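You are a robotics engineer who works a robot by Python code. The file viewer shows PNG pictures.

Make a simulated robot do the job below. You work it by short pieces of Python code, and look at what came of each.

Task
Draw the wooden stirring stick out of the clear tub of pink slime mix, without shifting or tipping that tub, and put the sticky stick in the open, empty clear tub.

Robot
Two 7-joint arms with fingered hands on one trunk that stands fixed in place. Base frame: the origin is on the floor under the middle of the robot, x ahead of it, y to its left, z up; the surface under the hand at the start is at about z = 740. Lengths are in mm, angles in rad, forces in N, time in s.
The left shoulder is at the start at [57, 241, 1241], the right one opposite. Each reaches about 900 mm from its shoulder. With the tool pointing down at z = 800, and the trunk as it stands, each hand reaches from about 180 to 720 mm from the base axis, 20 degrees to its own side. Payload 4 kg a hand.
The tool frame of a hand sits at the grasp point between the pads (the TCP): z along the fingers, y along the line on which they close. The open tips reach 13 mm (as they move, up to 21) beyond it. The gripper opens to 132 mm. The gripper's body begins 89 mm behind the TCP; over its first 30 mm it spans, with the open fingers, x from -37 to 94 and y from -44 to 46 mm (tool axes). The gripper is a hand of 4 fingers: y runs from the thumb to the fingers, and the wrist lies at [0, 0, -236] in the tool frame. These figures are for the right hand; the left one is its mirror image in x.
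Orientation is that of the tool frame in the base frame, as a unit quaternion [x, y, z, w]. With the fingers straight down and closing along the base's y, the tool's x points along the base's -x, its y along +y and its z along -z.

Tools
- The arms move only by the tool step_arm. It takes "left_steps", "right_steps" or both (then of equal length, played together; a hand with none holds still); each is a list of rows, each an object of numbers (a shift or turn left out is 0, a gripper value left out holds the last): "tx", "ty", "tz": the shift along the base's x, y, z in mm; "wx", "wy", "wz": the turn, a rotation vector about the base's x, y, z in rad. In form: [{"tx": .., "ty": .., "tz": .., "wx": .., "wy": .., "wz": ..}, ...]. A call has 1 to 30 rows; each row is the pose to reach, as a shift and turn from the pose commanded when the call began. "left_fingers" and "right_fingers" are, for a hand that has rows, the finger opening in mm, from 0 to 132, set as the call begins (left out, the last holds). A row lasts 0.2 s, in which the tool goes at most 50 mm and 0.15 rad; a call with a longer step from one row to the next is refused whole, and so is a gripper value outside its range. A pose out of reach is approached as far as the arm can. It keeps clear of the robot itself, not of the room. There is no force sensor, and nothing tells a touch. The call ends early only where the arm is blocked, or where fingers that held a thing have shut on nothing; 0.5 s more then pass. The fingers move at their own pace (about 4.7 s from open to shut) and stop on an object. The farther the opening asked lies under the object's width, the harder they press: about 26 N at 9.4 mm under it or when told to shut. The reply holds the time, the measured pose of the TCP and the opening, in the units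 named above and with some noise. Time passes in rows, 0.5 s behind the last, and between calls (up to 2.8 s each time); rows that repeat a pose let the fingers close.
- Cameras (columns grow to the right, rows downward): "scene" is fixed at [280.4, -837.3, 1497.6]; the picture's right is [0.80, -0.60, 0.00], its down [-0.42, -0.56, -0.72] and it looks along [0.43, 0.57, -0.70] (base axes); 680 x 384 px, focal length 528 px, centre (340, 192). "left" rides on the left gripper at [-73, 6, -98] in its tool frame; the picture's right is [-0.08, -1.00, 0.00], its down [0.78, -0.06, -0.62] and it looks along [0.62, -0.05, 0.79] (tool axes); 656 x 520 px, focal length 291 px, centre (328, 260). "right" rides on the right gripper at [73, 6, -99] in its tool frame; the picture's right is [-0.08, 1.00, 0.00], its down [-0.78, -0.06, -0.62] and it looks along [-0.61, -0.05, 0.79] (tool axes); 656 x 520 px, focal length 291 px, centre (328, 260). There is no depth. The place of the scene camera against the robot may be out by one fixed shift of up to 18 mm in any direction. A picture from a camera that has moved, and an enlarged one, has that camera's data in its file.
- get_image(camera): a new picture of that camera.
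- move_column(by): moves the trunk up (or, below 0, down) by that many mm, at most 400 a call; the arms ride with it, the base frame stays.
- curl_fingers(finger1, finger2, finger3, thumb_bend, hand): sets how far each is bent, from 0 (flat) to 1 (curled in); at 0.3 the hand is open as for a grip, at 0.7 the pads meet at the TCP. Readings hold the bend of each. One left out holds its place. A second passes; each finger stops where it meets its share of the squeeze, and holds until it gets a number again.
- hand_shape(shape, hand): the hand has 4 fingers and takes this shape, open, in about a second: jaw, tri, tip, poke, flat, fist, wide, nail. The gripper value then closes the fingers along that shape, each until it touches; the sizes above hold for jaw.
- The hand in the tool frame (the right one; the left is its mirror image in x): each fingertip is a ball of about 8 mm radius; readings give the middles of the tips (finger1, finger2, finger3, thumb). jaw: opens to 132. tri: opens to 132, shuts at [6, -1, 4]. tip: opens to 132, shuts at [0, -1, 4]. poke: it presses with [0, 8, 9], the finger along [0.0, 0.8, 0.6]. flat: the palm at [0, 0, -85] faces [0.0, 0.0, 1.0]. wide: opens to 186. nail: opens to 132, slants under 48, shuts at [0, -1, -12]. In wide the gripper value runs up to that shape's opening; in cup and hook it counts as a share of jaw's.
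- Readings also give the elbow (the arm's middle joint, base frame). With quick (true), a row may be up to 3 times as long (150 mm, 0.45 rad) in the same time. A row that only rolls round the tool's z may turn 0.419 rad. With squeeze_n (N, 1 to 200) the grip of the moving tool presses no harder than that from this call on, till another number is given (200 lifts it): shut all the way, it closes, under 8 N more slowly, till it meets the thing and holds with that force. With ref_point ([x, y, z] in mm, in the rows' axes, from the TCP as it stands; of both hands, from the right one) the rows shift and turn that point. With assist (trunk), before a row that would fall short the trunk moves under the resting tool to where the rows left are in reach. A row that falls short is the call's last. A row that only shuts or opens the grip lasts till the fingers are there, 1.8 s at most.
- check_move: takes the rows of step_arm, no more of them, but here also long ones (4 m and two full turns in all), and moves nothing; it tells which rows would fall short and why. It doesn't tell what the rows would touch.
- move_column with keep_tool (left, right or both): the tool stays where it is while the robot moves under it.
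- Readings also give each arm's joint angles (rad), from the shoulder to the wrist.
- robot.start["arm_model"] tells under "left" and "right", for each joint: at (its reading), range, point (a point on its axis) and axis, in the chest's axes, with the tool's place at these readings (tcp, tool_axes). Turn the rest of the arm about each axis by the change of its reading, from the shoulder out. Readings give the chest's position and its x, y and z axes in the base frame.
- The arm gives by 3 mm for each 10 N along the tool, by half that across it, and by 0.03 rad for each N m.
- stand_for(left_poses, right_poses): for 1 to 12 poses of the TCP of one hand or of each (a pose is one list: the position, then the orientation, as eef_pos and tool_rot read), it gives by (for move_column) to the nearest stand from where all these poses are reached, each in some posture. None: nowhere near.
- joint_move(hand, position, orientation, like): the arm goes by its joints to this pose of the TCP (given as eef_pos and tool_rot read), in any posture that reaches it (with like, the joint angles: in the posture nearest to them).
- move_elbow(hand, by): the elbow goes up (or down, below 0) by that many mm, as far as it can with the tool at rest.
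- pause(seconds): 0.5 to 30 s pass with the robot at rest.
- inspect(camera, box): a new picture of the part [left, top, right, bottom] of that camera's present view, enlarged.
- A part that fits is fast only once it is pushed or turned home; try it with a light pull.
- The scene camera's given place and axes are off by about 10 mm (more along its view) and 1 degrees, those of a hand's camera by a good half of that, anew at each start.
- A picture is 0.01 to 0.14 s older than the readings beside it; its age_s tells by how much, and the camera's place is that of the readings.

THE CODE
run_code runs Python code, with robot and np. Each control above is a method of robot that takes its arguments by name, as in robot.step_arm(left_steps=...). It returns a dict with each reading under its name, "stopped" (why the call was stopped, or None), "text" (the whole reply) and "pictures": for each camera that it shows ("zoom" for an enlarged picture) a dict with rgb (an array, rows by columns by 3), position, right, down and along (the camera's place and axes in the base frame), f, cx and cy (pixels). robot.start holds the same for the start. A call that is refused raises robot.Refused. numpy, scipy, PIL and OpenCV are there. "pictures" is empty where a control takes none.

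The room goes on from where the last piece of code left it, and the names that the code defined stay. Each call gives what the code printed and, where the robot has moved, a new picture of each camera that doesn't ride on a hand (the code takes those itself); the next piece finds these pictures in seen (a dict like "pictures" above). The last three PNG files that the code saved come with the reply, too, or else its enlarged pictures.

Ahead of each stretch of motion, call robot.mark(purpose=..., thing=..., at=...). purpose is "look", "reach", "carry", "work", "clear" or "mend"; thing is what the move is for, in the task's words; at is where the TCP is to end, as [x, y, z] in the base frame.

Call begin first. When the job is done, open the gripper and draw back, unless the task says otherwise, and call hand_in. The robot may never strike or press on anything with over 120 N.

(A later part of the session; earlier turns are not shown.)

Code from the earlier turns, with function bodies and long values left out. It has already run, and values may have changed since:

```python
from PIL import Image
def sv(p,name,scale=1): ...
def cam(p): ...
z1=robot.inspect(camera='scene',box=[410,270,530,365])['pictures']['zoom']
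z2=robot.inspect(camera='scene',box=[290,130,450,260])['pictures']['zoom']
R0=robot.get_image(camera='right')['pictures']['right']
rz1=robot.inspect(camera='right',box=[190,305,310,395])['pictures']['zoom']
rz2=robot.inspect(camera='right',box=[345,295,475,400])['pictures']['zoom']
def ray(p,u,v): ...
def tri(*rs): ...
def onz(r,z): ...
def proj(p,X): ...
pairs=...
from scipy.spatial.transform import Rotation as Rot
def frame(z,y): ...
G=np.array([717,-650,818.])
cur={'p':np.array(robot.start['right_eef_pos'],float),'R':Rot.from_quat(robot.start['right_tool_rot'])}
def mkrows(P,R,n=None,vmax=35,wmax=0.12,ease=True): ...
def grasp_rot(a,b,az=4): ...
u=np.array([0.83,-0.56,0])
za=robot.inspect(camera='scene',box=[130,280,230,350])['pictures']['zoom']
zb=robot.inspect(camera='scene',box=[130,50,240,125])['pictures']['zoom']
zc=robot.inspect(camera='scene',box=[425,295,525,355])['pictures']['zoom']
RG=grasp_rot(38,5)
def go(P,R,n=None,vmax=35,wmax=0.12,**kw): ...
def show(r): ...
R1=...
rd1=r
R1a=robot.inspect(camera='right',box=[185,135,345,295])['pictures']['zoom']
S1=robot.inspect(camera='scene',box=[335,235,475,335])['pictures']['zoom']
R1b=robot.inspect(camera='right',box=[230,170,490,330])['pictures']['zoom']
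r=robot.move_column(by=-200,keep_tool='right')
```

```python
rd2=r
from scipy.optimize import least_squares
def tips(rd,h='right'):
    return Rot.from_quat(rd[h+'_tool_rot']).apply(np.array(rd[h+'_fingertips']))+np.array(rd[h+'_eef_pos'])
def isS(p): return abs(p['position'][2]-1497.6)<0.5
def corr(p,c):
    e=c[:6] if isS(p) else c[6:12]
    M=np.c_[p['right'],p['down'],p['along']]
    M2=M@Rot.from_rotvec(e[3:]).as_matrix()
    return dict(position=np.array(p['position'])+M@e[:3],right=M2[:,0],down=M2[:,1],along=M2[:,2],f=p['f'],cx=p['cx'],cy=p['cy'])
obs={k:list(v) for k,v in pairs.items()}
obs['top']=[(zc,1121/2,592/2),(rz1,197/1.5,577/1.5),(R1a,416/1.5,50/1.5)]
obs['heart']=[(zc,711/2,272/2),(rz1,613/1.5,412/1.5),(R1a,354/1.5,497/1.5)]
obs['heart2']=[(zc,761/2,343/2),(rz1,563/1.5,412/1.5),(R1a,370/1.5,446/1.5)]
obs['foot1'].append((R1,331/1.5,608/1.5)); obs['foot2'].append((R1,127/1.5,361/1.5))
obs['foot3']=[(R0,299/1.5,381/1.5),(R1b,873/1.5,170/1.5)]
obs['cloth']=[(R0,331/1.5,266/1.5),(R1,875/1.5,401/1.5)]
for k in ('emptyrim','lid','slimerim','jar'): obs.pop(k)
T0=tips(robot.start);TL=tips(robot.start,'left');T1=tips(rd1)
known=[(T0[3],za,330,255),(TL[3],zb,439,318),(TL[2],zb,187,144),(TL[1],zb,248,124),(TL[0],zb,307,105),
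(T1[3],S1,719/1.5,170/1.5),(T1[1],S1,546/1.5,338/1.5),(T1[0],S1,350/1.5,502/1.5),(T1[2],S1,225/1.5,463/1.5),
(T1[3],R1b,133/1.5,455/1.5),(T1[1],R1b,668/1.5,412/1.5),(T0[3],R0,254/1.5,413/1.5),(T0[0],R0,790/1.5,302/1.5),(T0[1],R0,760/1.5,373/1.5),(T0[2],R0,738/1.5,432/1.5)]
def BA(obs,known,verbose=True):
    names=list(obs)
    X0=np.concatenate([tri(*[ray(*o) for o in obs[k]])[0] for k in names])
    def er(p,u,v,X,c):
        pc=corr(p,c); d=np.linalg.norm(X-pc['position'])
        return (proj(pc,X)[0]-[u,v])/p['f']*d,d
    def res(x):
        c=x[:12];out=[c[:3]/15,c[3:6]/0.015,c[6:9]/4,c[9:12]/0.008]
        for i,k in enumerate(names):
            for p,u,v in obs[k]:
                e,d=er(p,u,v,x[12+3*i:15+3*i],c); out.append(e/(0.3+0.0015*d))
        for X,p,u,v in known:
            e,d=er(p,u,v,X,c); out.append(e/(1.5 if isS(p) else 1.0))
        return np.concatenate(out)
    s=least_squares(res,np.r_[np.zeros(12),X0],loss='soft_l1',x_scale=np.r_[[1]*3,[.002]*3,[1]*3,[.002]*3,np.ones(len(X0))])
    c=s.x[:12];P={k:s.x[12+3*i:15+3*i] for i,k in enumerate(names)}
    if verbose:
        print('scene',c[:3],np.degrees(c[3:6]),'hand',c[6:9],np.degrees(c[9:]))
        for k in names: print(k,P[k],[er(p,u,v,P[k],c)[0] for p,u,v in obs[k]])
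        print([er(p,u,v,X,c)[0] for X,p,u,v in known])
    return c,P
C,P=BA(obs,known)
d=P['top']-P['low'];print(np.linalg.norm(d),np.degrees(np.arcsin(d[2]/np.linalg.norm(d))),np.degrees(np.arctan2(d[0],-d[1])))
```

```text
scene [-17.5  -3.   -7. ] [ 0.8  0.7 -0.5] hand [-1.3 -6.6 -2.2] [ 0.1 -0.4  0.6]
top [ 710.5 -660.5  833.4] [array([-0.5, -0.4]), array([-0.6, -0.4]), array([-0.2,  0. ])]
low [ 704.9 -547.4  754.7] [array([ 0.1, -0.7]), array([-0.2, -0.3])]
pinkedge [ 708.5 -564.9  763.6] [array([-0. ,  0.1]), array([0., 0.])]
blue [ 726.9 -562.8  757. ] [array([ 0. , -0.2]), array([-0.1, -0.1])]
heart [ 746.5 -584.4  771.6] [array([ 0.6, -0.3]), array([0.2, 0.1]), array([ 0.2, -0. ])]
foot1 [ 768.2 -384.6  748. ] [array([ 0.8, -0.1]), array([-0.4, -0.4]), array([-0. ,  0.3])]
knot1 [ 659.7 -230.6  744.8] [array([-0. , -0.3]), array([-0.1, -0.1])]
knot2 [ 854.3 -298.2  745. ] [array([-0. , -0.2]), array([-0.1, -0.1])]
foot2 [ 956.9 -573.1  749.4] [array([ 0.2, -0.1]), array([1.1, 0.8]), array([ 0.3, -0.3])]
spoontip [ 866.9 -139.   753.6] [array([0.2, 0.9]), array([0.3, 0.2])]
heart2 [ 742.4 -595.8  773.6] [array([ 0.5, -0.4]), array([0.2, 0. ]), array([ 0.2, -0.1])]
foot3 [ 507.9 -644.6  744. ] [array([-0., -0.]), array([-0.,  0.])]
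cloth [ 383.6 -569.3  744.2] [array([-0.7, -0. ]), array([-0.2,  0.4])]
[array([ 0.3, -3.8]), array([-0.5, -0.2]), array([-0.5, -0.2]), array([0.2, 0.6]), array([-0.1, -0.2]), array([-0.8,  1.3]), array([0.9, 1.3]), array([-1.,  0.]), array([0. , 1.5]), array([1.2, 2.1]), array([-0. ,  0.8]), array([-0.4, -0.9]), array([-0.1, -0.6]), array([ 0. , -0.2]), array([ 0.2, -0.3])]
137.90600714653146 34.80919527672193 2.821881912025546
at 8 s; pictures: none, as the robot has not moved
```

```python
def fitcircle(views,c,x0):
    def res(x):
        out=[]
        for p,pts in views:
            for u,v in pts:
                X=onz(ray(corr(p,c),u,v),x[2]); out.append(np.hypot(*(X[:2]-x[:2]))-x[3])
        return out
    s=least_squares(res,x0); return s.x,np.abs(s.fun).max()
sc=lambda l,k:[(u/k,v/k) for u,v in l]
slimeV=[(z1,[(161,160),(280,64),(441,205),(330,307)]),(rz1,sc([(357,395),(830,425),(620,557),(580,264)],1.5)),(R1a,sc([(215,535),(737,525),(475,270)],1.5))]
emptyV=[(z2,[(177,255),(347,253),(262,192),(262,317)]),(rz2,sc([(301,345),(749,297),(560,177),(485,465)],1.5))]
print('slime rim',fitcircle(slimeV,C,[710,-578,795,55]));print('empty rim',fitcircle(emptyV,C,[700,-290,795,55]))
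def pathrows(pts):
    rows=[]
    for Pp,R in pts:
        rows.append(dict(zip(('tx','ty','tz','wx','wy','wz'),map(float,np.r_[np.array(Pp,float)-cur['p'],(R*cur['R'].inv()).as_rotvec()]))))
    return rows
ax=d/np.linalg.norm(d); G=P['top']-16*ax
for a,b in ((38,0),(38,5),(38,10),(45,0),(45,5),(45,10)):
    R=grasp_rot(a,b,3); z=R.apply([0,0,1])
    pts=[(G-55*z,R),(G,R),(G+3*z,R),(G+15*ax+[0,0,10],R),(G+15*ax+[0,0,75],R),([700,-500,905],R),([697,-365,890],R),([697,-360,815],R)]
    print(a,b,robot.check_move(right_steps=pathrows(pts))['text'][:400])
```

```text
slime rim (array([ 708.2, -575. ,  800.3,   54.8]), np.float64(2.2876480006388533))
empty rim (array([ 693.7, -292.8,  797.9,   54.7]), np.float64(1.8419473562998547))
38 0 right hand would fall short: row 7, 8 (row 7: the arm would meet the robot's body; short by 123.0 mm and 0.0 rad; another posture of the arm reaches the last pose; with assist the robot looks for a place from which the rows are in reach)
right fingertips at the last pose, as now bent (base frame): [[594.0, -377.0, 839.0], [666.0, -366.0, 811.0], [592.0, -341.0, 811.0], [728.0, -363.0, 812.0]]
38 5 right hand would fall short: row 7, 8 (row 7: the arm would meet the robot's body; short by 123.0 mm and 0.0 rad; another posture of the arm reaches the last pose; with assist the robot looks for a place from which the rows are in reach)
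right fingertips at the last pose, as now bent (base frame): [[593.0, -383.0, 832.0], [667.0, -368.0, 809.0], [591.0, -347.0, 804.0], [728.0, -361.0, 814.0]]
38 10 right hand would fall short: row 7, 8 (row 7: the arm would meet the robot's body; short by 123.0 mm and 0.0 rad; another posture of the arm reaches the last pose; with assist the robot looks for a place from which the rows are in reach)
right fingertips at the last pose, as now bent (base frame): [[594.0, -388.0, 825.0], [668.0, -369.0, 807.0], [592.0, -352.0, 797.0], [728.0, -359.0, 816.0]]
45 0 right hand would fall short: row 6, 7, 8 (row 6: the arm would meet the robot's body; short by 30.0 mm and 0.0 rad; another posture of the arm reaches the last pose; with assist the robot looks for a place from which the rows are in reach)
right fingertips at the last pose, as now bent (base frame): [[593.0, -374.0, 840.0], [666.0, -367.0, 812.0], [592.0, -342.0, 808.0], [728.0, -363.0, 812.0]]
45 5 right hand would fall short: row 6, 7, 8 (row 6: the arm would meet the robot's body; short by 30.0 mm and 0.0 rad; another posture of the arm reaches the last pose; with assist the robot looks for a place from which the rows are in reach)
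right fingertips at the last pose, as now bent (base frame): [[593.0, -381.0, 834.0], [667.0, -369.0, 810.0], [591.0, -348.0, 802.0], [728.0, -361.0, 814.0]]
45 10 right hand would fall short: row 6, 7, 8 (row 6: the arm would meet the robot's body; short by 28.0 mm and 0.0 rad; another posture of the arm reaches the last pose; with assist the robot looks for a place from which the rows are in reach)
right fingertips at the last pose, as now bent (base frame): [[593.0, -387.0, 828.0], [668.0, -370.0, 808.0], [592.0, -354.0, 795.0], [728.0, -359.0, 816.0]]
at 8 s; pictures: scene
```

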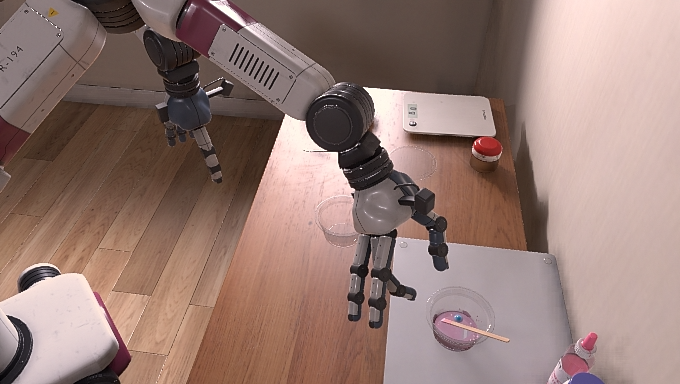

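```python
E=np.array([693.7,-292.8,0]); SC=np.array([708.2,-575,0])
R=grasp_rot(36,2,3); z=R.apply([0,0,1])
for yaw in (-90,-60,-30,20,40,60,75,90,110):
    Y=Rot.from_euler('z',yaw,degrees=True); Pp=E+Y.apply(G-SC)
    up=G+15*ax+[0,0,75]
    pts=[(G-55*z,R),(G,R),(G+3*z,R),(G+15*ax+[0,0,10],R),(up,R),(Pp+[0,0,75],Y*R),(Pp-[0,0,8],Y*R),(Pp+[-30,0,120],Y*R)]
    print(yaw,Pp,robot.check_move(right_steps=pathrows(pts))['text'].split('\n')[0][:300])
```

```text
-90 [ 621.4 -294.5  824.3] every row is in reach
-60 [ 631.9 -330.4  824.3] right hand would fall short: row 6, 7, 8 (row 6: the arm would meet the robot's body; short by 95.0 mm and 0.314 rad; another posture of the arm reaches the last pose; with assist the robot looks for a place from which the rows are in reach)
-30 [ 659.  -356.3  824.3] right hand would fall short: row 6, 7, 8 (row 6: the arm would meet the robot's body; short by 121.0 mm and 0.209 rad; another posture of the arm reaches the last pose; with assist the robot looks for a place from which the rows are in reach)
20 [ 720.  -360.2  824.3] right hand would fall short: row 6, 7, 8 (row 6: the arm would meet the robot's body; short by 100.0 mm and 0.105 rad; another posture of the arm reaches the last pose; with assist the robot looks for a place from which the rows are in reach)
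40 [ 741.5 -347.1  824.3] right hand would fall short: row 6, 7, 8 (row 6: the arm would meet the robot's body; short by 50.0 mm and 0.122 rad; another posture of the arm reaches the last pose; with assist the robot looks for a place from which the rows are in reach)
60 [ 757.2 -327.5  824.3] every row is in reach
75 [ 764.  -309.9  824.3] every row is in reach
90 [ 766.  -291.1  824.3] every row is in reach
110 [ 761.1 -266.5  824.3] every row is in reach
at 8 s; pictures: scene
```

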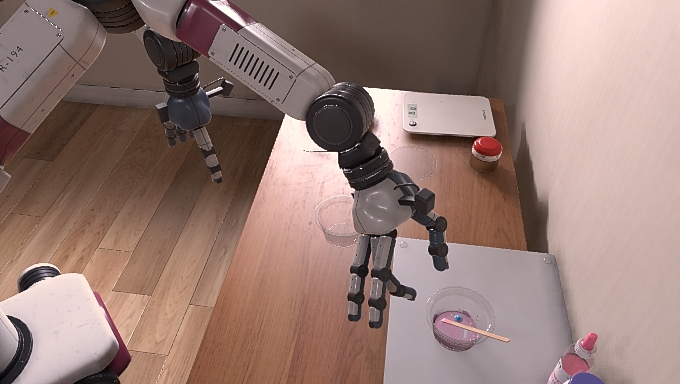

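```python
RG=grasp_rot(36,2,3); z=RG.apply([0,0,1])
cur['p']=np.array(rd2['right_eef_pos'],float); cur['R']=Rot.from_quat(rd2['right_tool_rot'])
print(robot.check_move(right_steps=[{'tx':0}])['text'], tips(rd2))
robot.mark(purpose='reach',thing='wooden stirring stick',at=[float(v) for v in G])
r=go(G-45*z,RG,vmax=25,right_fingers=32)
if r:
    rd3=r
    R2=robot.get_image(camera='right')['pictures']['right']; sv(R2,'r2.png',1.5)
    R2a=robot.inspect(camera='right',box=[210,190,470,430])['pictures']['zoom']; sv(R2a,'r2a.png',1.5)
    S2=robot.inspect(camera='scene',box=[420,270,580,370])['pictures']['zoom']; sv(S2,'s2.png',1.5)
    print(cur['p'],RG.as_quat()*1000)
```

```text
every row is in reach
right fingertips at the last pose, as now bent (base frame): [[517.0, -585.0, 967.0], [590.0, -568.0, 944.0], [514.0, -548.0, 939.0], [651.0, -560.0, 949.0]] [[ 514.8 -583.6  967.4]
 [ 588.7 -569.   944.1]
 [ 512.5 -548.7  938.5]
 [ 649.  -559.8  949.7]]
stopped None
time_s 10.2
right_eef_pos [708.8, -621.9, 861.8]
right_tool_rot [0.694, -0.65, 0.234, 0.203]
right_width 33.1
right_fingertips [[22.9, 101.0, -11.2], [0.6, 24.3, 5.0], [-23.7, 100.8, -11.1], [-0.2, -26.1, 1.9]]
right_joint angles [2.089, -0.017, -1.103, 1.009, -2.443, 0.791, -0.71]
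right_elbow [477.0, -262.7, 1131.6]
[ 706.9 -621.   860.6] [ 693.5 -650.7  235.5  200.6]
at 10 s; pictures: scene, r2.png, r2a.png, s2.png
```

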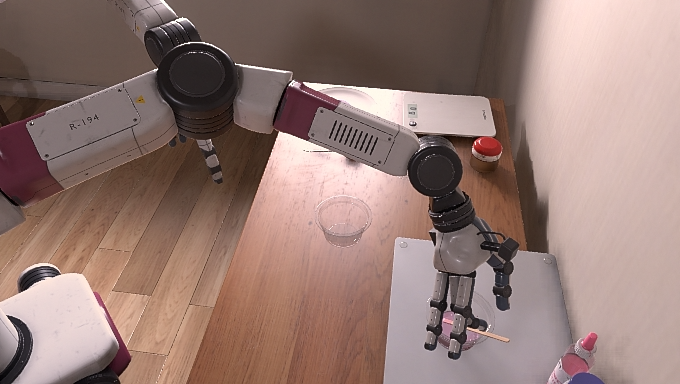

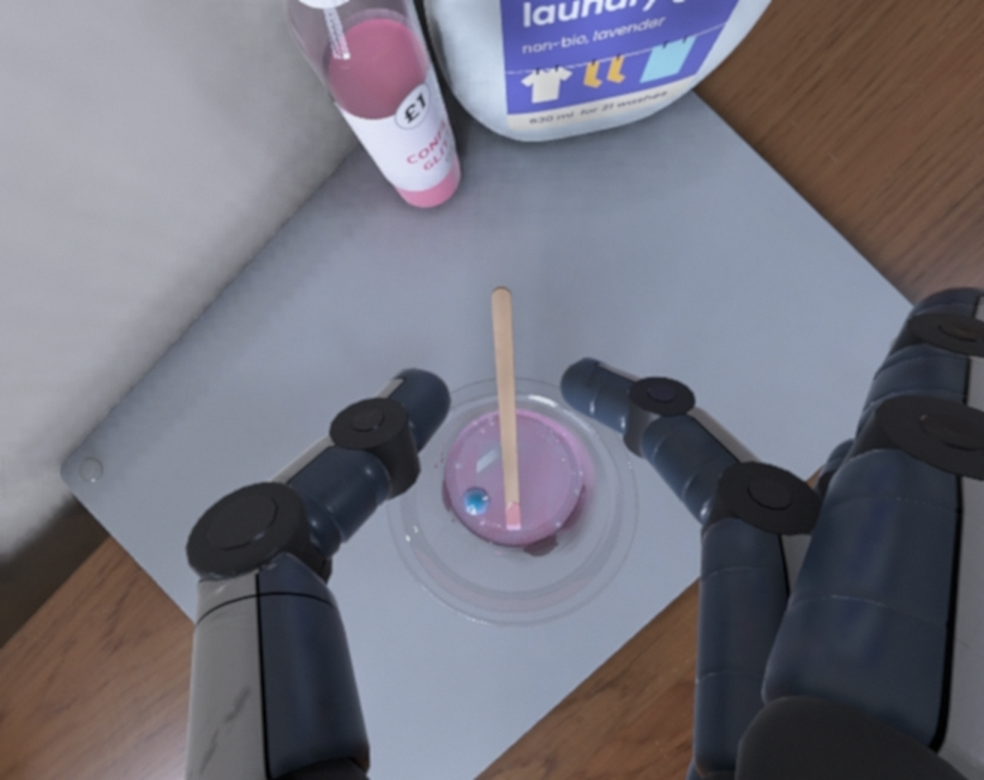

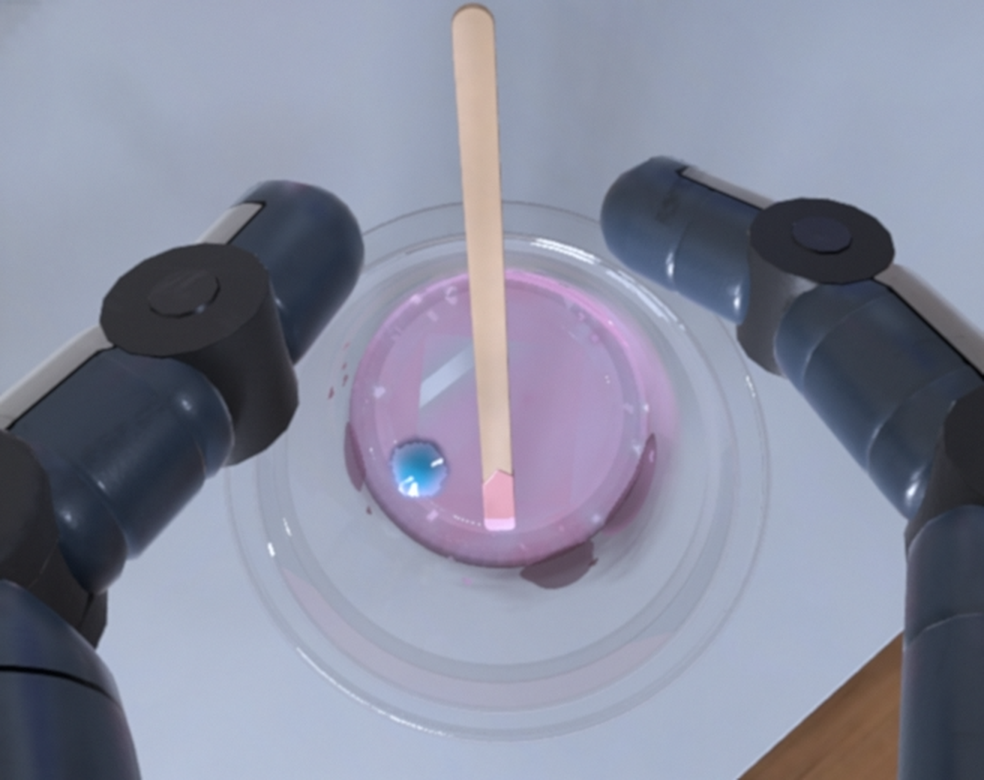

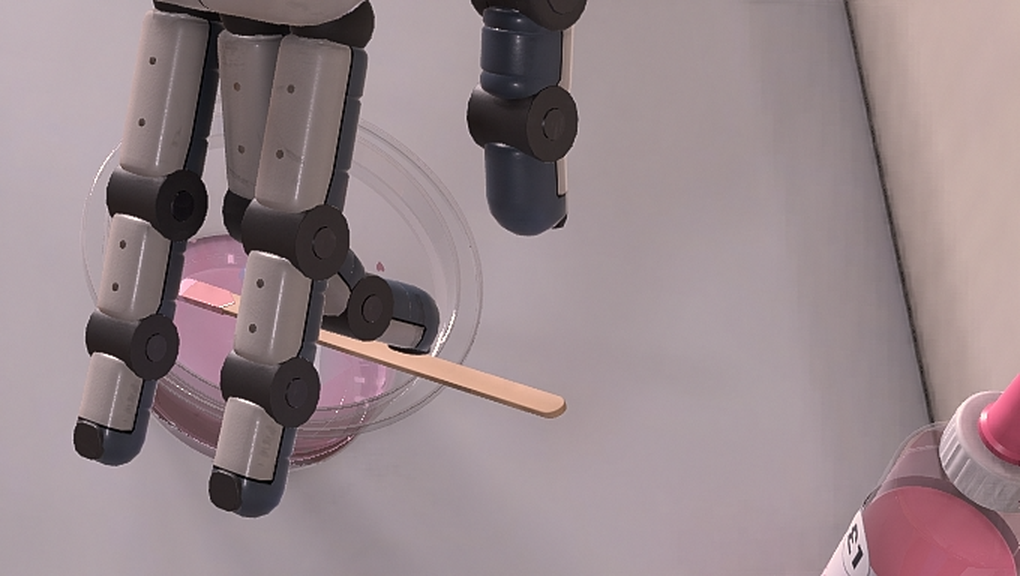

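```python
obs['top'].append((R2a,473/1.5,5/1.5)); obs['low'].append((R2a,500/1.5,530/1.5)); obs['pinkedge'].append((R2a,501/1.5,470/1.5))
obs['blue'].append((R2a,419/1.5,468/1.5)); obs['heart'].append((R2a,331/1.5,393/1.5)); obs['heart2'].append((R2a,346/1.5,346/1.5)); obs['foot2'].append((R2,90/1.5,469/1.5))
obs['low'][0]=(zc,267/2,311/2); obs['pinkedge'][0]=(zc,388/2,352/2)
obs['heart3']=[(zc,484/2,182/2),(rz1,731/1.5,358/1.5),(R2a,368/1.5,510/1.5)]
T3=tips(rd3)
known+= [(T3[3],R2a,288/1.5,254/1.5),(T3[1],R2a,663/1.5,220/1.5),(T3[3],S2,526/1.5,196/1.5),(T3[1],S2,406/1.5,317/1.5),(T3[0],S2,248/1.5,484/1.5),(T3[2],S2,108/1.5,432/1.5)]
C,P=BA(obs,known)
d=P['top']-P['low'];ax=d/np.linalg.norm(d);print(np.linalg.norm(d),np.degrees(np.arcsin(ax[2])),np.degrees(np.arctan2(d[0],-d[1])))
def totool(X,rd): return Rot.from_quat(rd['right_tool_rot']).inv().apply(np.array(X)-rd['right_eef_pos'])
print('top',totool(P['top'],rd3),'low',totool(P['low'],rd3))
for a,b in (((R2a,288/1.5,254/1.5),(S2,526/1.5,196/1.5)),((R2a,663/1.5,220/1.5),(S2,406/1.5,317/1.5)),((R2a,473/1.5,5/1.5),(S2,565/1.5,409/1.5))):
    X,e=tri(ray(corr(a[0],C),*a[1:]),ray(corr(b[0],C),*b[1:])); print(totool(X,rd3),e)
slimeV.append((R2a,sc([(224,470),(772,470),(500,739),(520,200)],1.5)))
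print('slime rim',fitcircle(slimeV,C,[710,-578,795,55]));print('empty rim',fitcircle(emptyV,C,[700,-290,795,55]))
S2b=robot.inspect(camera='scene',box=[455,280,535,348])['pictures']['zoom']; sv(S2b,'s2b.png',2)
R2b=robot.inspect(camera='right',box=[250,180,430,320])['pictures']['zoom']; sv(R2b,'r2b.png',2)
SE=robot.inspect(camera='scene',box=[305,188,385,252])['pictures']['zoom']; sv(SE,'se.png',2)
```

```text
scene [-17.   -3.8  -6.3] [ 0.8  0.7 -0.6] hand [-2.  -6.6 -2.7] [ 0.  -0.3  0.6]
top [ 709.9 -659.9  835. ] [array([-1. , -0.3]), array([-0.8, -0. ]), array([ 0.3, -0.2]), array([-0.3,  0.2])]
low [ 706.8 -546.8  755. ] [array([-0.5, -0.6]), array([0.6, 0.3]), array([ 0.1, -0.3])]
pinkedge [ 706.6 -564.7  766. ] [array([-1.6,  0.5]), array([-0.7,  0. ]), array([-0.2,  0.1])]
blue [ 726.7 -562.5  758.1] [array([-0.1, -0. ]), array([-0.1, -0. ]), array([-0.,  0.])]
heart [ 745.6 -584.   773.4] [array([ 0.1, -0.2]), array([0.1, 0.3]), array([ 0.6, -0. ]), array([-0.2, -0. ])]
foot1 [ 768.  -384.5  749. ] [array([ 0.8, -0.1]), array([-0.5, -0.5]), array([-0. ,  0.3])]
knot1 [ 659.7 -230.4  745.5] [array([-0. , -0.5]), array([-0.1, -0.1])]
knot2 [ 853.9 -298.   746.3] [array([-0.1, -0.5]), array([-0.2, -0.1])]
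foot2 [ 956.7 -573.1  749.7] [array([0.6, 0.9]), array([ 0.7, -0.2]), array([ 0.4, -0.9]), array([-0.2,  0.5])]
spoontip [ 866.3 -138.9  755.1] [array([0.1, 0.4]), array([0.1, 0.1])]
heart2 [ 741.7 -595.3  775.4] [array([-0. , -0.4]), array([0.2, 0.3]), array([ 0.5, -0. ]), array([-0.2, -0.1])]
foot3 [ 508.1 -644.4  744.6] [array([0.1, 0. ]), array([ 0. , -0.1])]
cloth [ 383.7 -569.2  745. ] [array([-0.4, -0. ]), array([-0.1,  0.3])]
heart3 [ 738.3 -553.9  764.3] [array([ 0.1, -0.4]), array([ 0.1, -0. ]), array([ 0. , -0.1])]
[array([-0.3, -3.2]), array([-0.5, -0. ]), array([-0.4, -0.1]), array([0.3, 0.6]), array([ 0.1, -0.1]), array([-0.8,  2.1]), array([0.7, 2.1]), array([-1.3,  0.8]), array([-0.2,  2.2]), array([1.9, 2. ]), array([0.4, 0.7]), array([ 0.5, -1.1]), array([ 0.2, -0.5]), array([ 0.2, -0.3]), array([ 0.5, -0.6]), array([-1.7,  1. ]), array([-2.3, -0.4]), array([ 0.6, -0.8]), array([1.2, 0.5]), array([ 0.9, -1.5]), array([ 1.2, -1.2])]
138.6094619103722 35.285249248113125 1.5603738348060707
top [15.   2.3 44. ] low [-123.6   -1.1   42.2]
[  1.4 -23.8   1. ] [0.2, 0.2]
[ 1.5 26.2  2.8] [0.1, 0.1]
[15.9  2.3 43.4] [0.5, 0.5]
slime rim (array([ 707.9, -574.8,  801.4,   54.5]), np.float64(2.511563198985968))
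empty rim (array([ 693.6, -292.9,  798.9,   54.7]), np.float64(1.9934060695975049))
at 10 s; pictures: s2b.png, r2b.png, se.png
```

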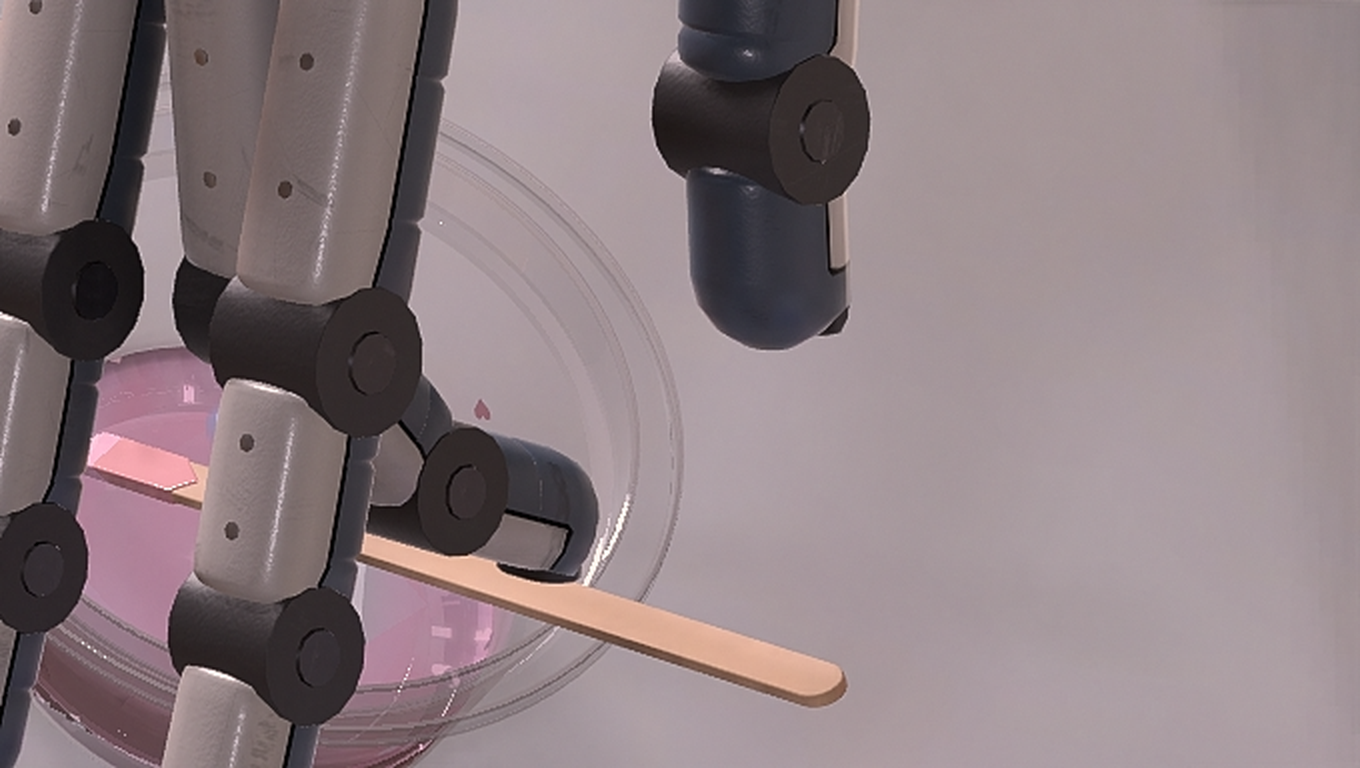

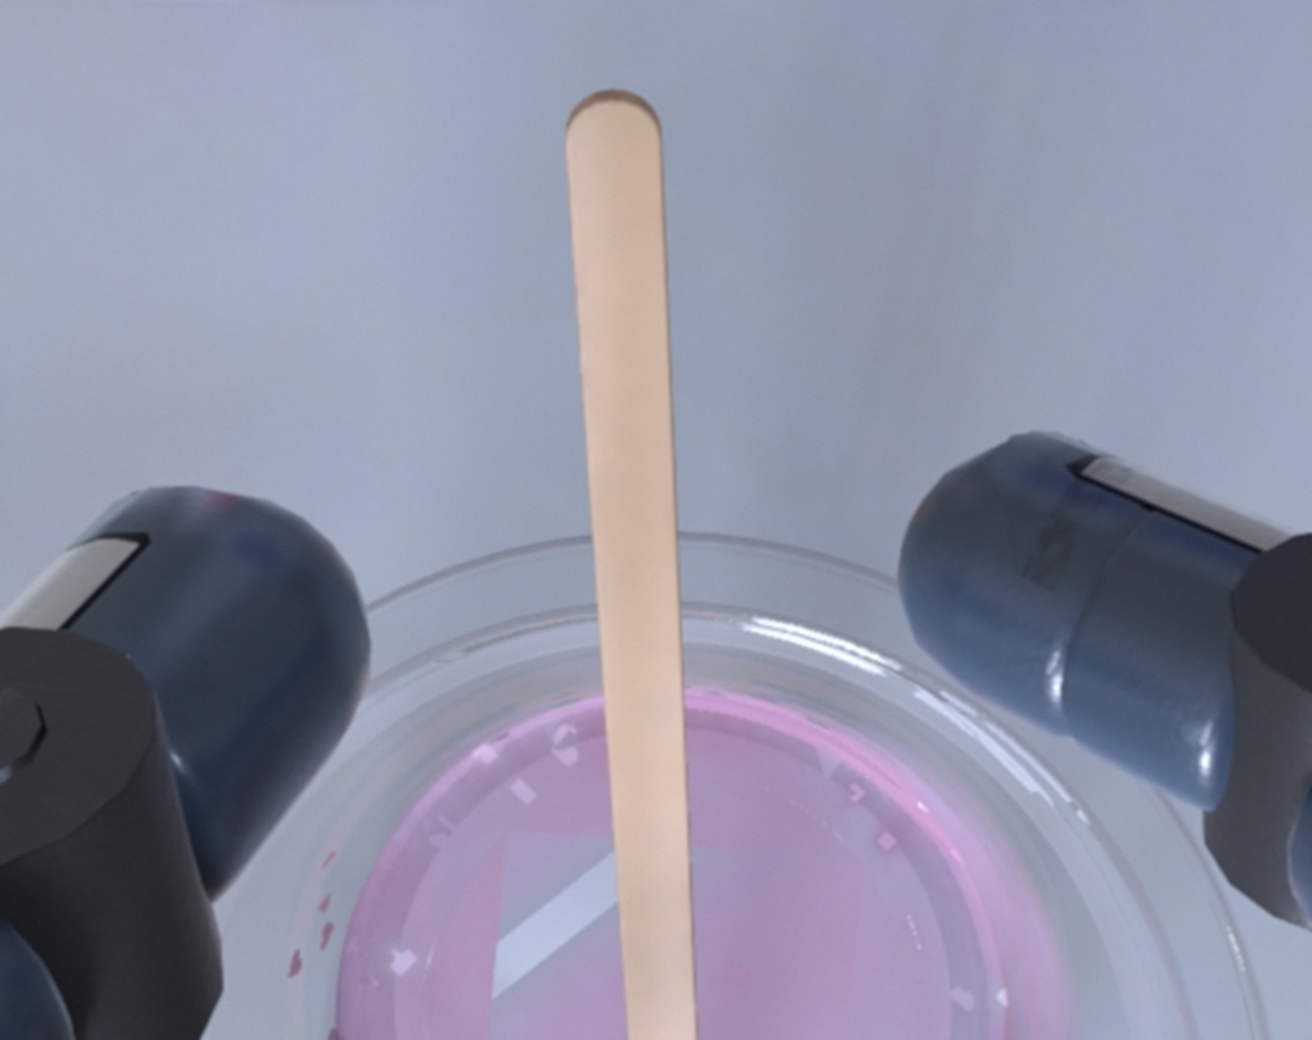

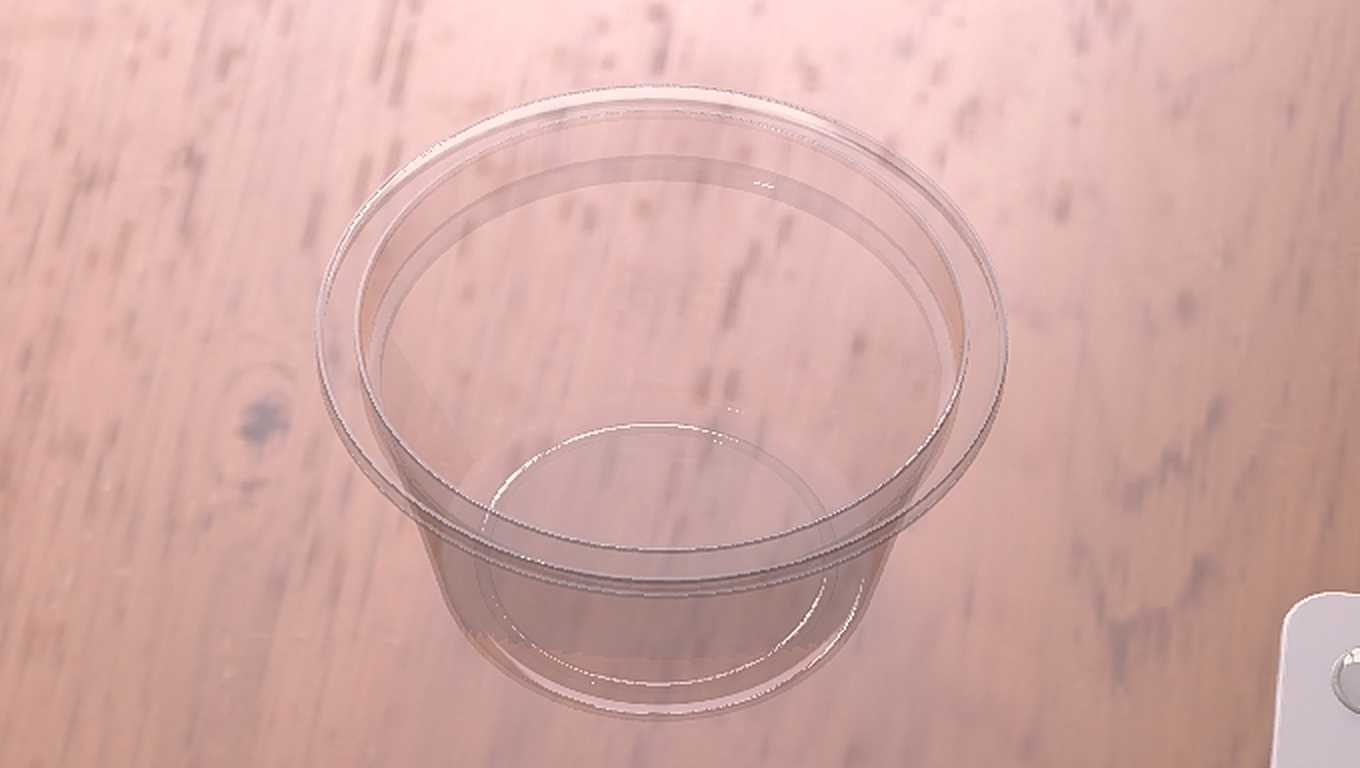

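```python
Pg=cur['p']+RG.apply([-3,0.6,40.3])
RG2=grasp_rot(36,1,2)
robot.mark(purpose='reach',thing='wooden stirring stick',at=[float(v) for v in Pg])
r=go(Pg,RG2,n=5,right_fingers=20)
if r:
    rd4=r
    R3=robot.inspect(camera='right',box=[260,190,410,330])['pictures']['zoom']; sv(R3,'r3.png',2)
    S3=robot.inspect(camera='scene',box=[460,290,540,354])['pictures']['zoom']; sv(S3,'s3.png',2)
    print(cur['p'],totool(P['top'],r))
```

```text
stopped None
time_s 11.6
right_eef_pos [710.4, -642.9, 826.0]
right_tool_rot [0.686, -0.657, 0.229, 0.211]
right_width 18.6
right_fingertips [[22.6, 100.3, -8.4], [-0.2, 16.6, 5.2], [-23.7, 100.8, -11.1], [-0.4, -18.9, 4.1]]
right_joint angles [1.988, 0.066, -1.124, 0.855, -2.44, 0.824, -0.635]
right_elbow [480.0, -291.4, 1096.3]
[ 708.8 -642.2  826.3] [19.   1.2  2.8]
at 12 s; pictures: scene, r3.png, s3.png
```

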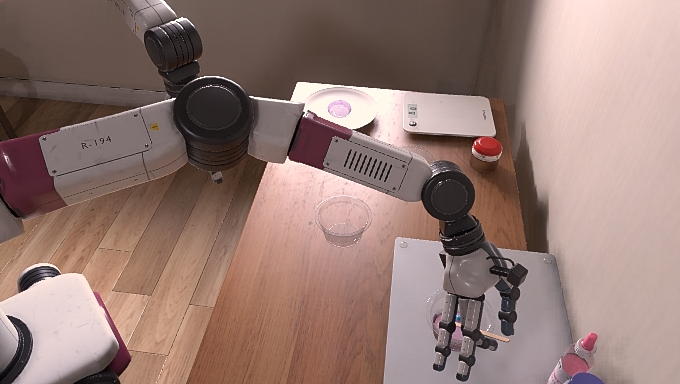

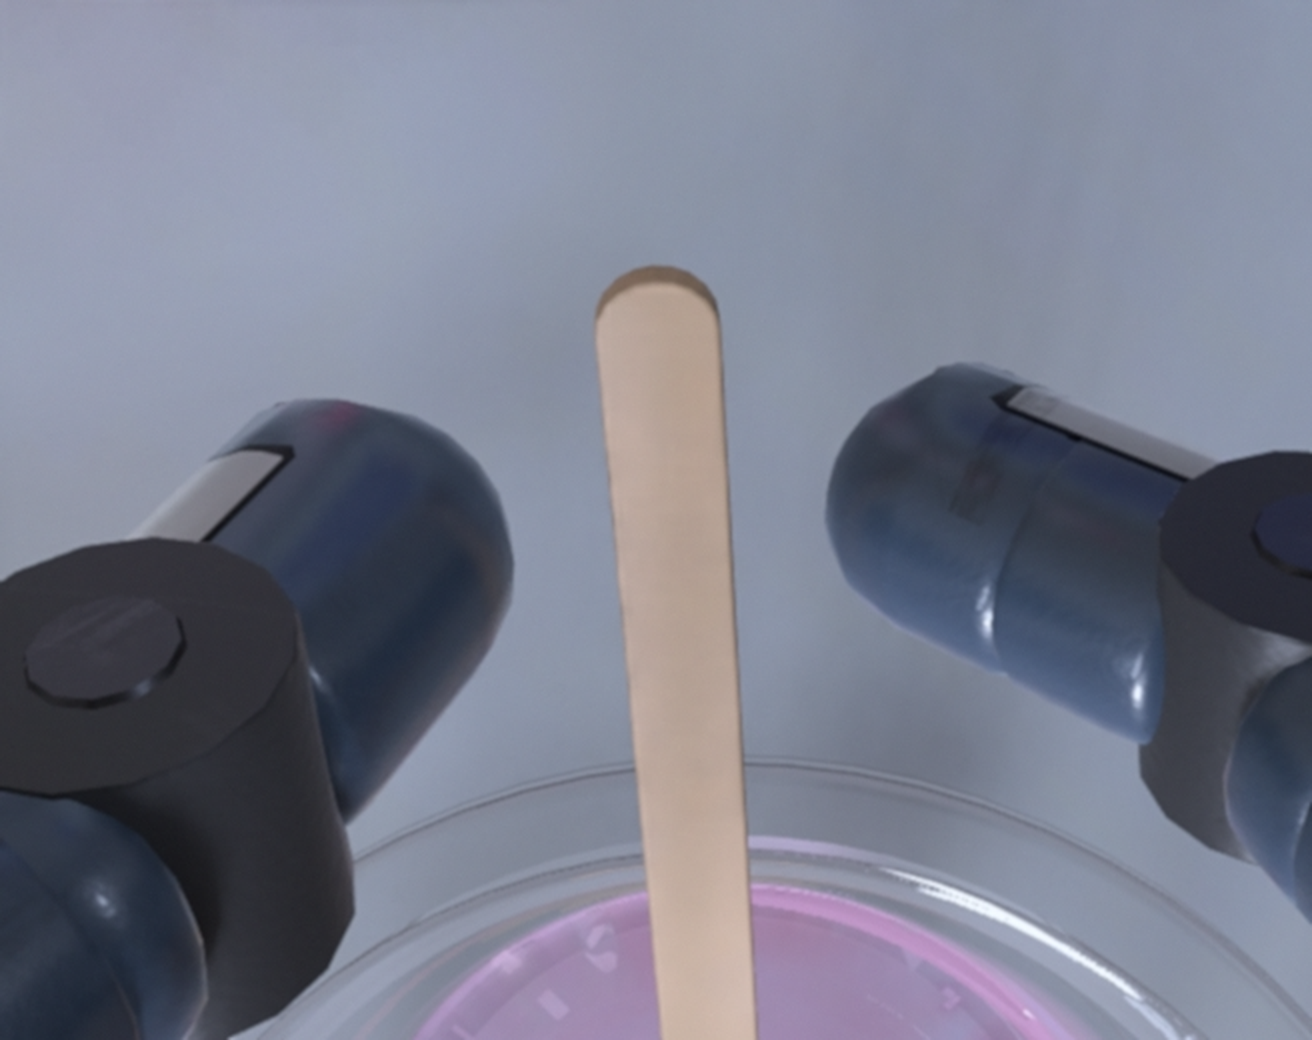

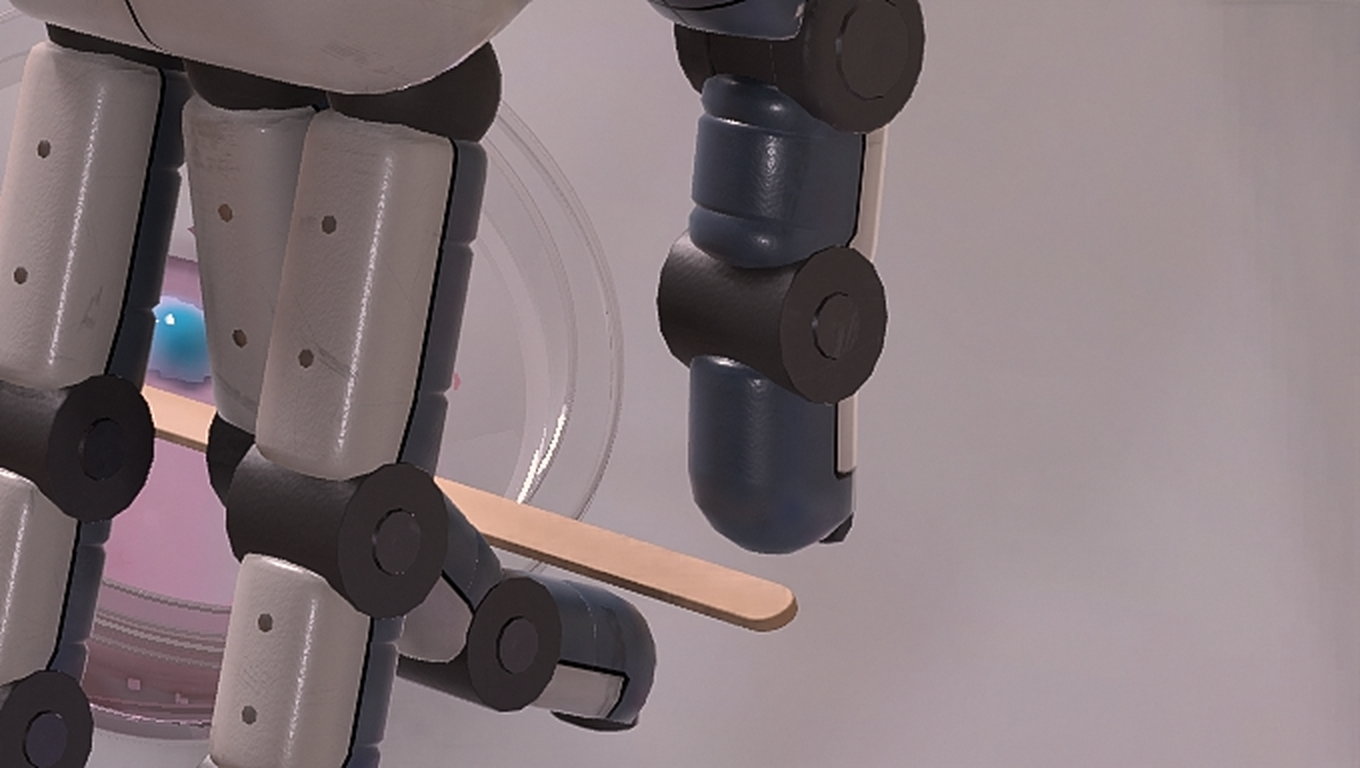

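```python
r=robot.step_arm(right_steps=[{'tx':0}],right_fingers=0,squeeze_n=7); show(r); rd5=r
R4=robot.inspect(camera='right',box=[210,200,470,470])['pictures']['zoom']; sv(R4,'r4.png',2)
S4=robot.inspect(camera='scene',box=[460,290,540,354])['pictures']['zoom']; sv(S4,'s4.png',2)
```

```text
stopped None
time_s 13.2
right_eef_pos [710.6, -642.7, 825.9]
right_tool_rot [0.686, -0.657, 0.229, 0.211]
right_width 2.6
right_fingertips [[22.4, 87.9, -0.9], [0.2, 4.3, 2.7], [-23.5, 95.1, -4.2], [-0.1, -9.4, 1.8]]
right_joint angles [1.99, 0.065, -1.124, 0.857, -2.44, 0.824, -0.637]
right_elbow [480.0, -291.4, 1096.3]
at 13 s; pictures: scene, r4.png, s4.png
```

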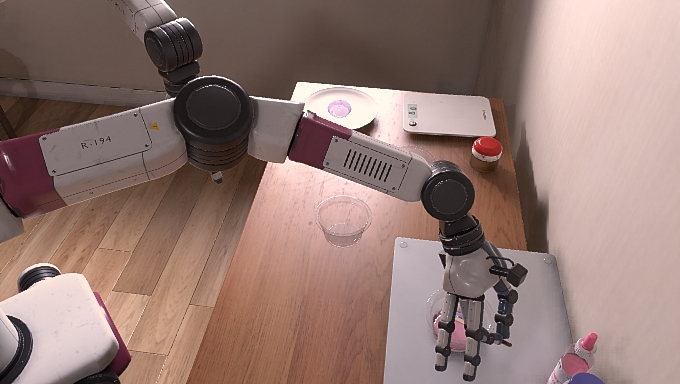

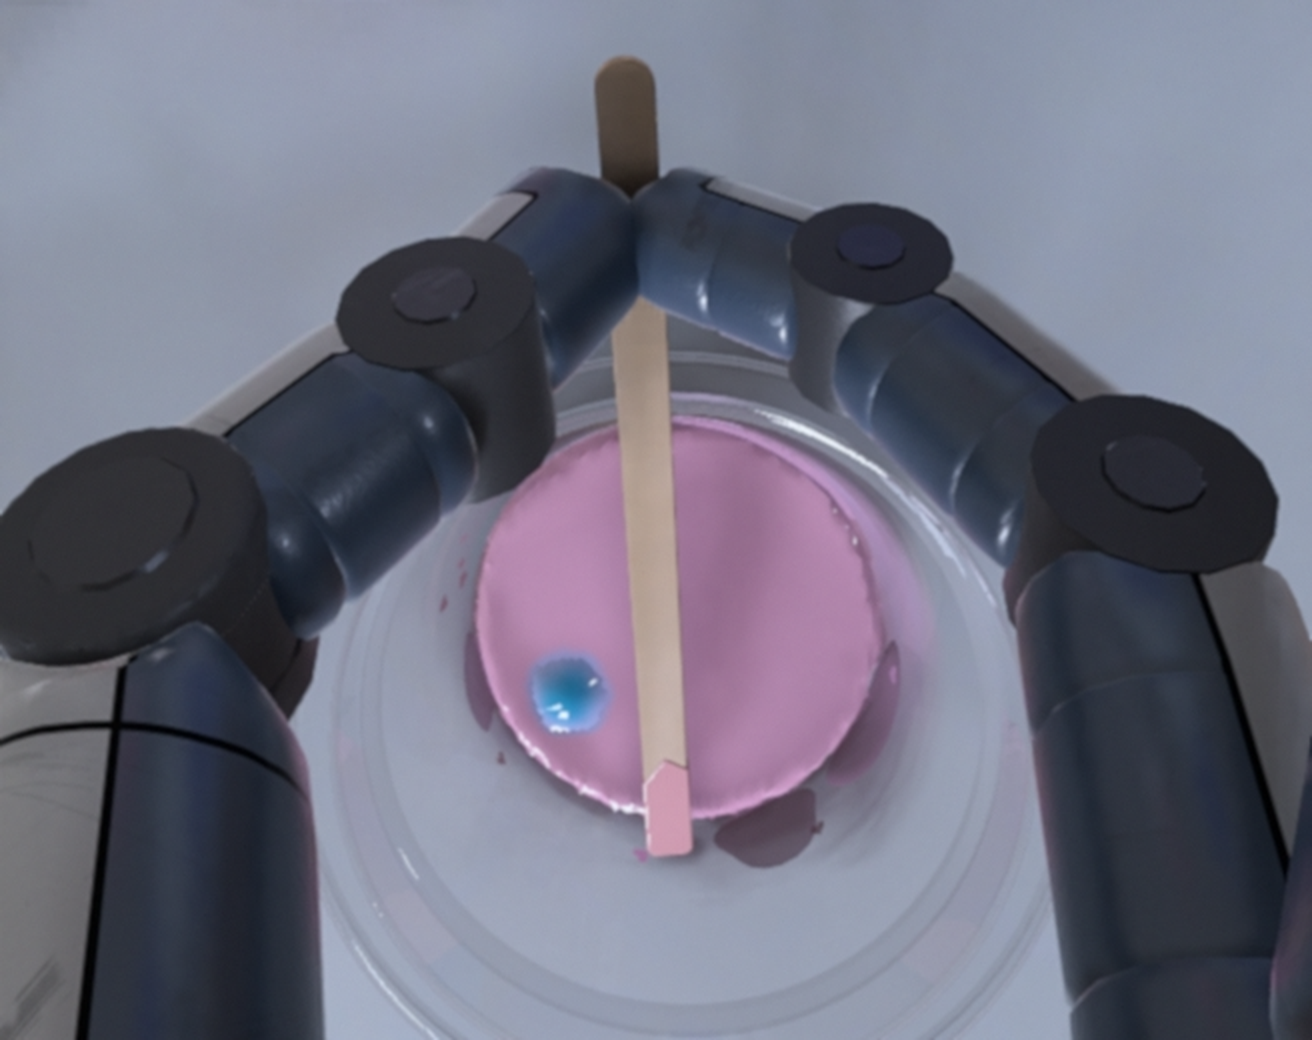

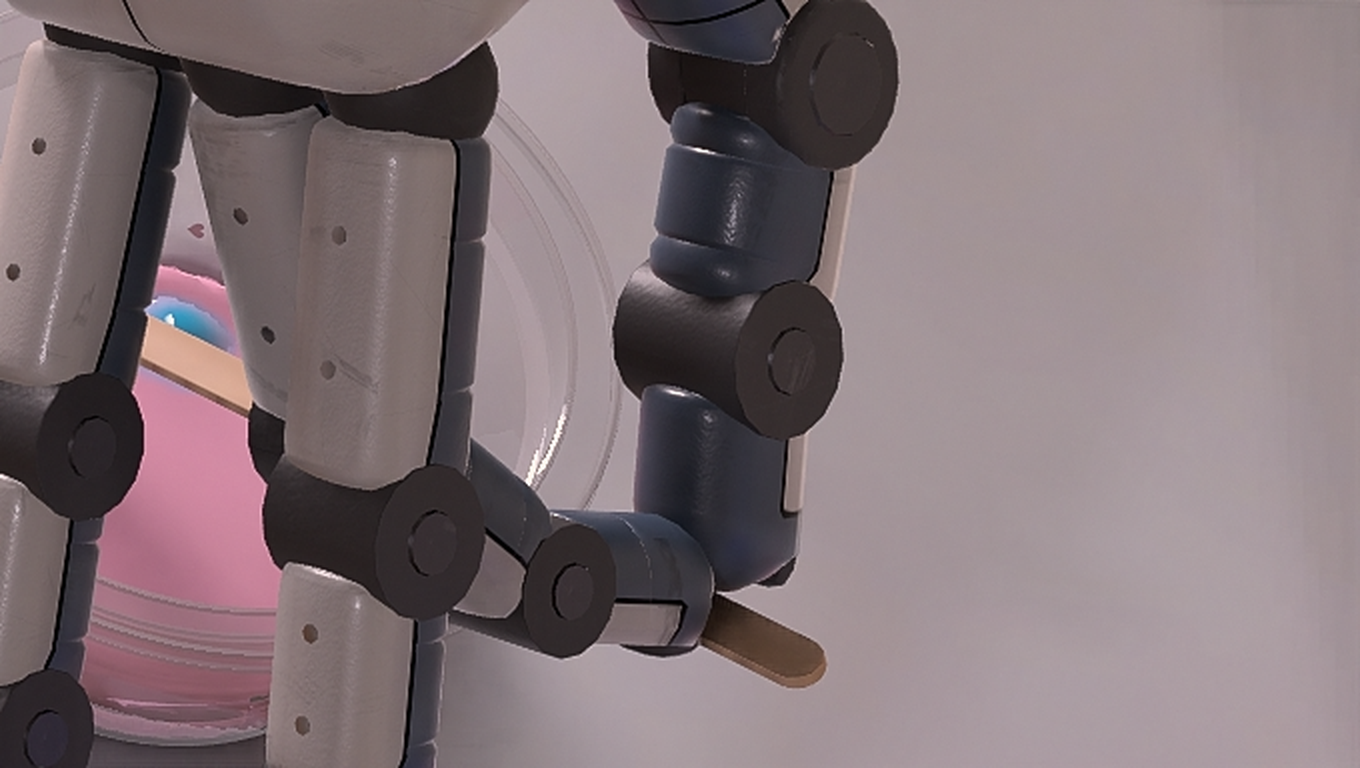

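```python
o=robot.inspect(camera='right',box=[285,205,395,300]); show(o); print(o.get('right_bend'))
R5=o['pictures']['zoom']; 
im=np.asarray(R5['rgb']).astype(float); Image.fromarray((255*(im/255)**0.6).astype(np.uint8)).resize((1312,1040),Image.LANCZOS).save('r5.png')
S5=robot.inspect(camera='scene',box=[475,315,525,355])['pictures']['zoom']
im=np.asarray(S5['rgb']).astype(float); Image.fromarray((255*(im/255)**0.6).astype(np.uint8)).resize((1360,768),Image.LANCZOS).save('s5.png')
R5b=robot.inspect(camera='right',box=[210,200,470,470])['pictures']['zoom']; sv(R5b,'r5b.png',2)
X,e=tri(ray(corr(R4,C),625/2,56/2),ray(corr(S4,C),822/2,674/2)); print(X,e,totool(X,rd5))
X,e=tri(ray(corr(R3,C),657/2,268/2),ray(corr(S3,C),795/2,614/2)); print(X,e,totool(X,rd4))
for a,b in (((R3,378/2,548/2),(S3,771/2,471/2)),((R3,940/2,490/2),(S3,585/2,652/2))):
    X,e=tri(ray(corr(a[0],C),*a[1:]),ray(corr(b[0],C),*b[1:])); print(totool(X,rd4),e)
for k in ('heart','heart2','heart3','blue'): print(k,proj(corr(R4,C),P[k])*2)
```

```text
stopped None
time_s None
right_eef_pos None
right_tool_rot None
right_width None
right_fingertips None
right_joint angles None
right_elbow None
None
[ 711.  -666.   828.6] [0.4, 0.4] [20.3  0.7 11.6]
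[ 709.4 -660.7  836.6] [0.4, 0.4] [20.6  1.7  1.9]
[  7.  -14.5  -3.7] [0.0, 0.0]
[ 2.2 17.4  2.8] [0.9, 0.9]
heart [[438.4 609.6]]
heart2 [[458.3 544.3]]
heart3 [[497.  764.2]]
blue [[566.9 698.8]]
at 13 s; pictures: r5.png, s5.png, r5b.png
```

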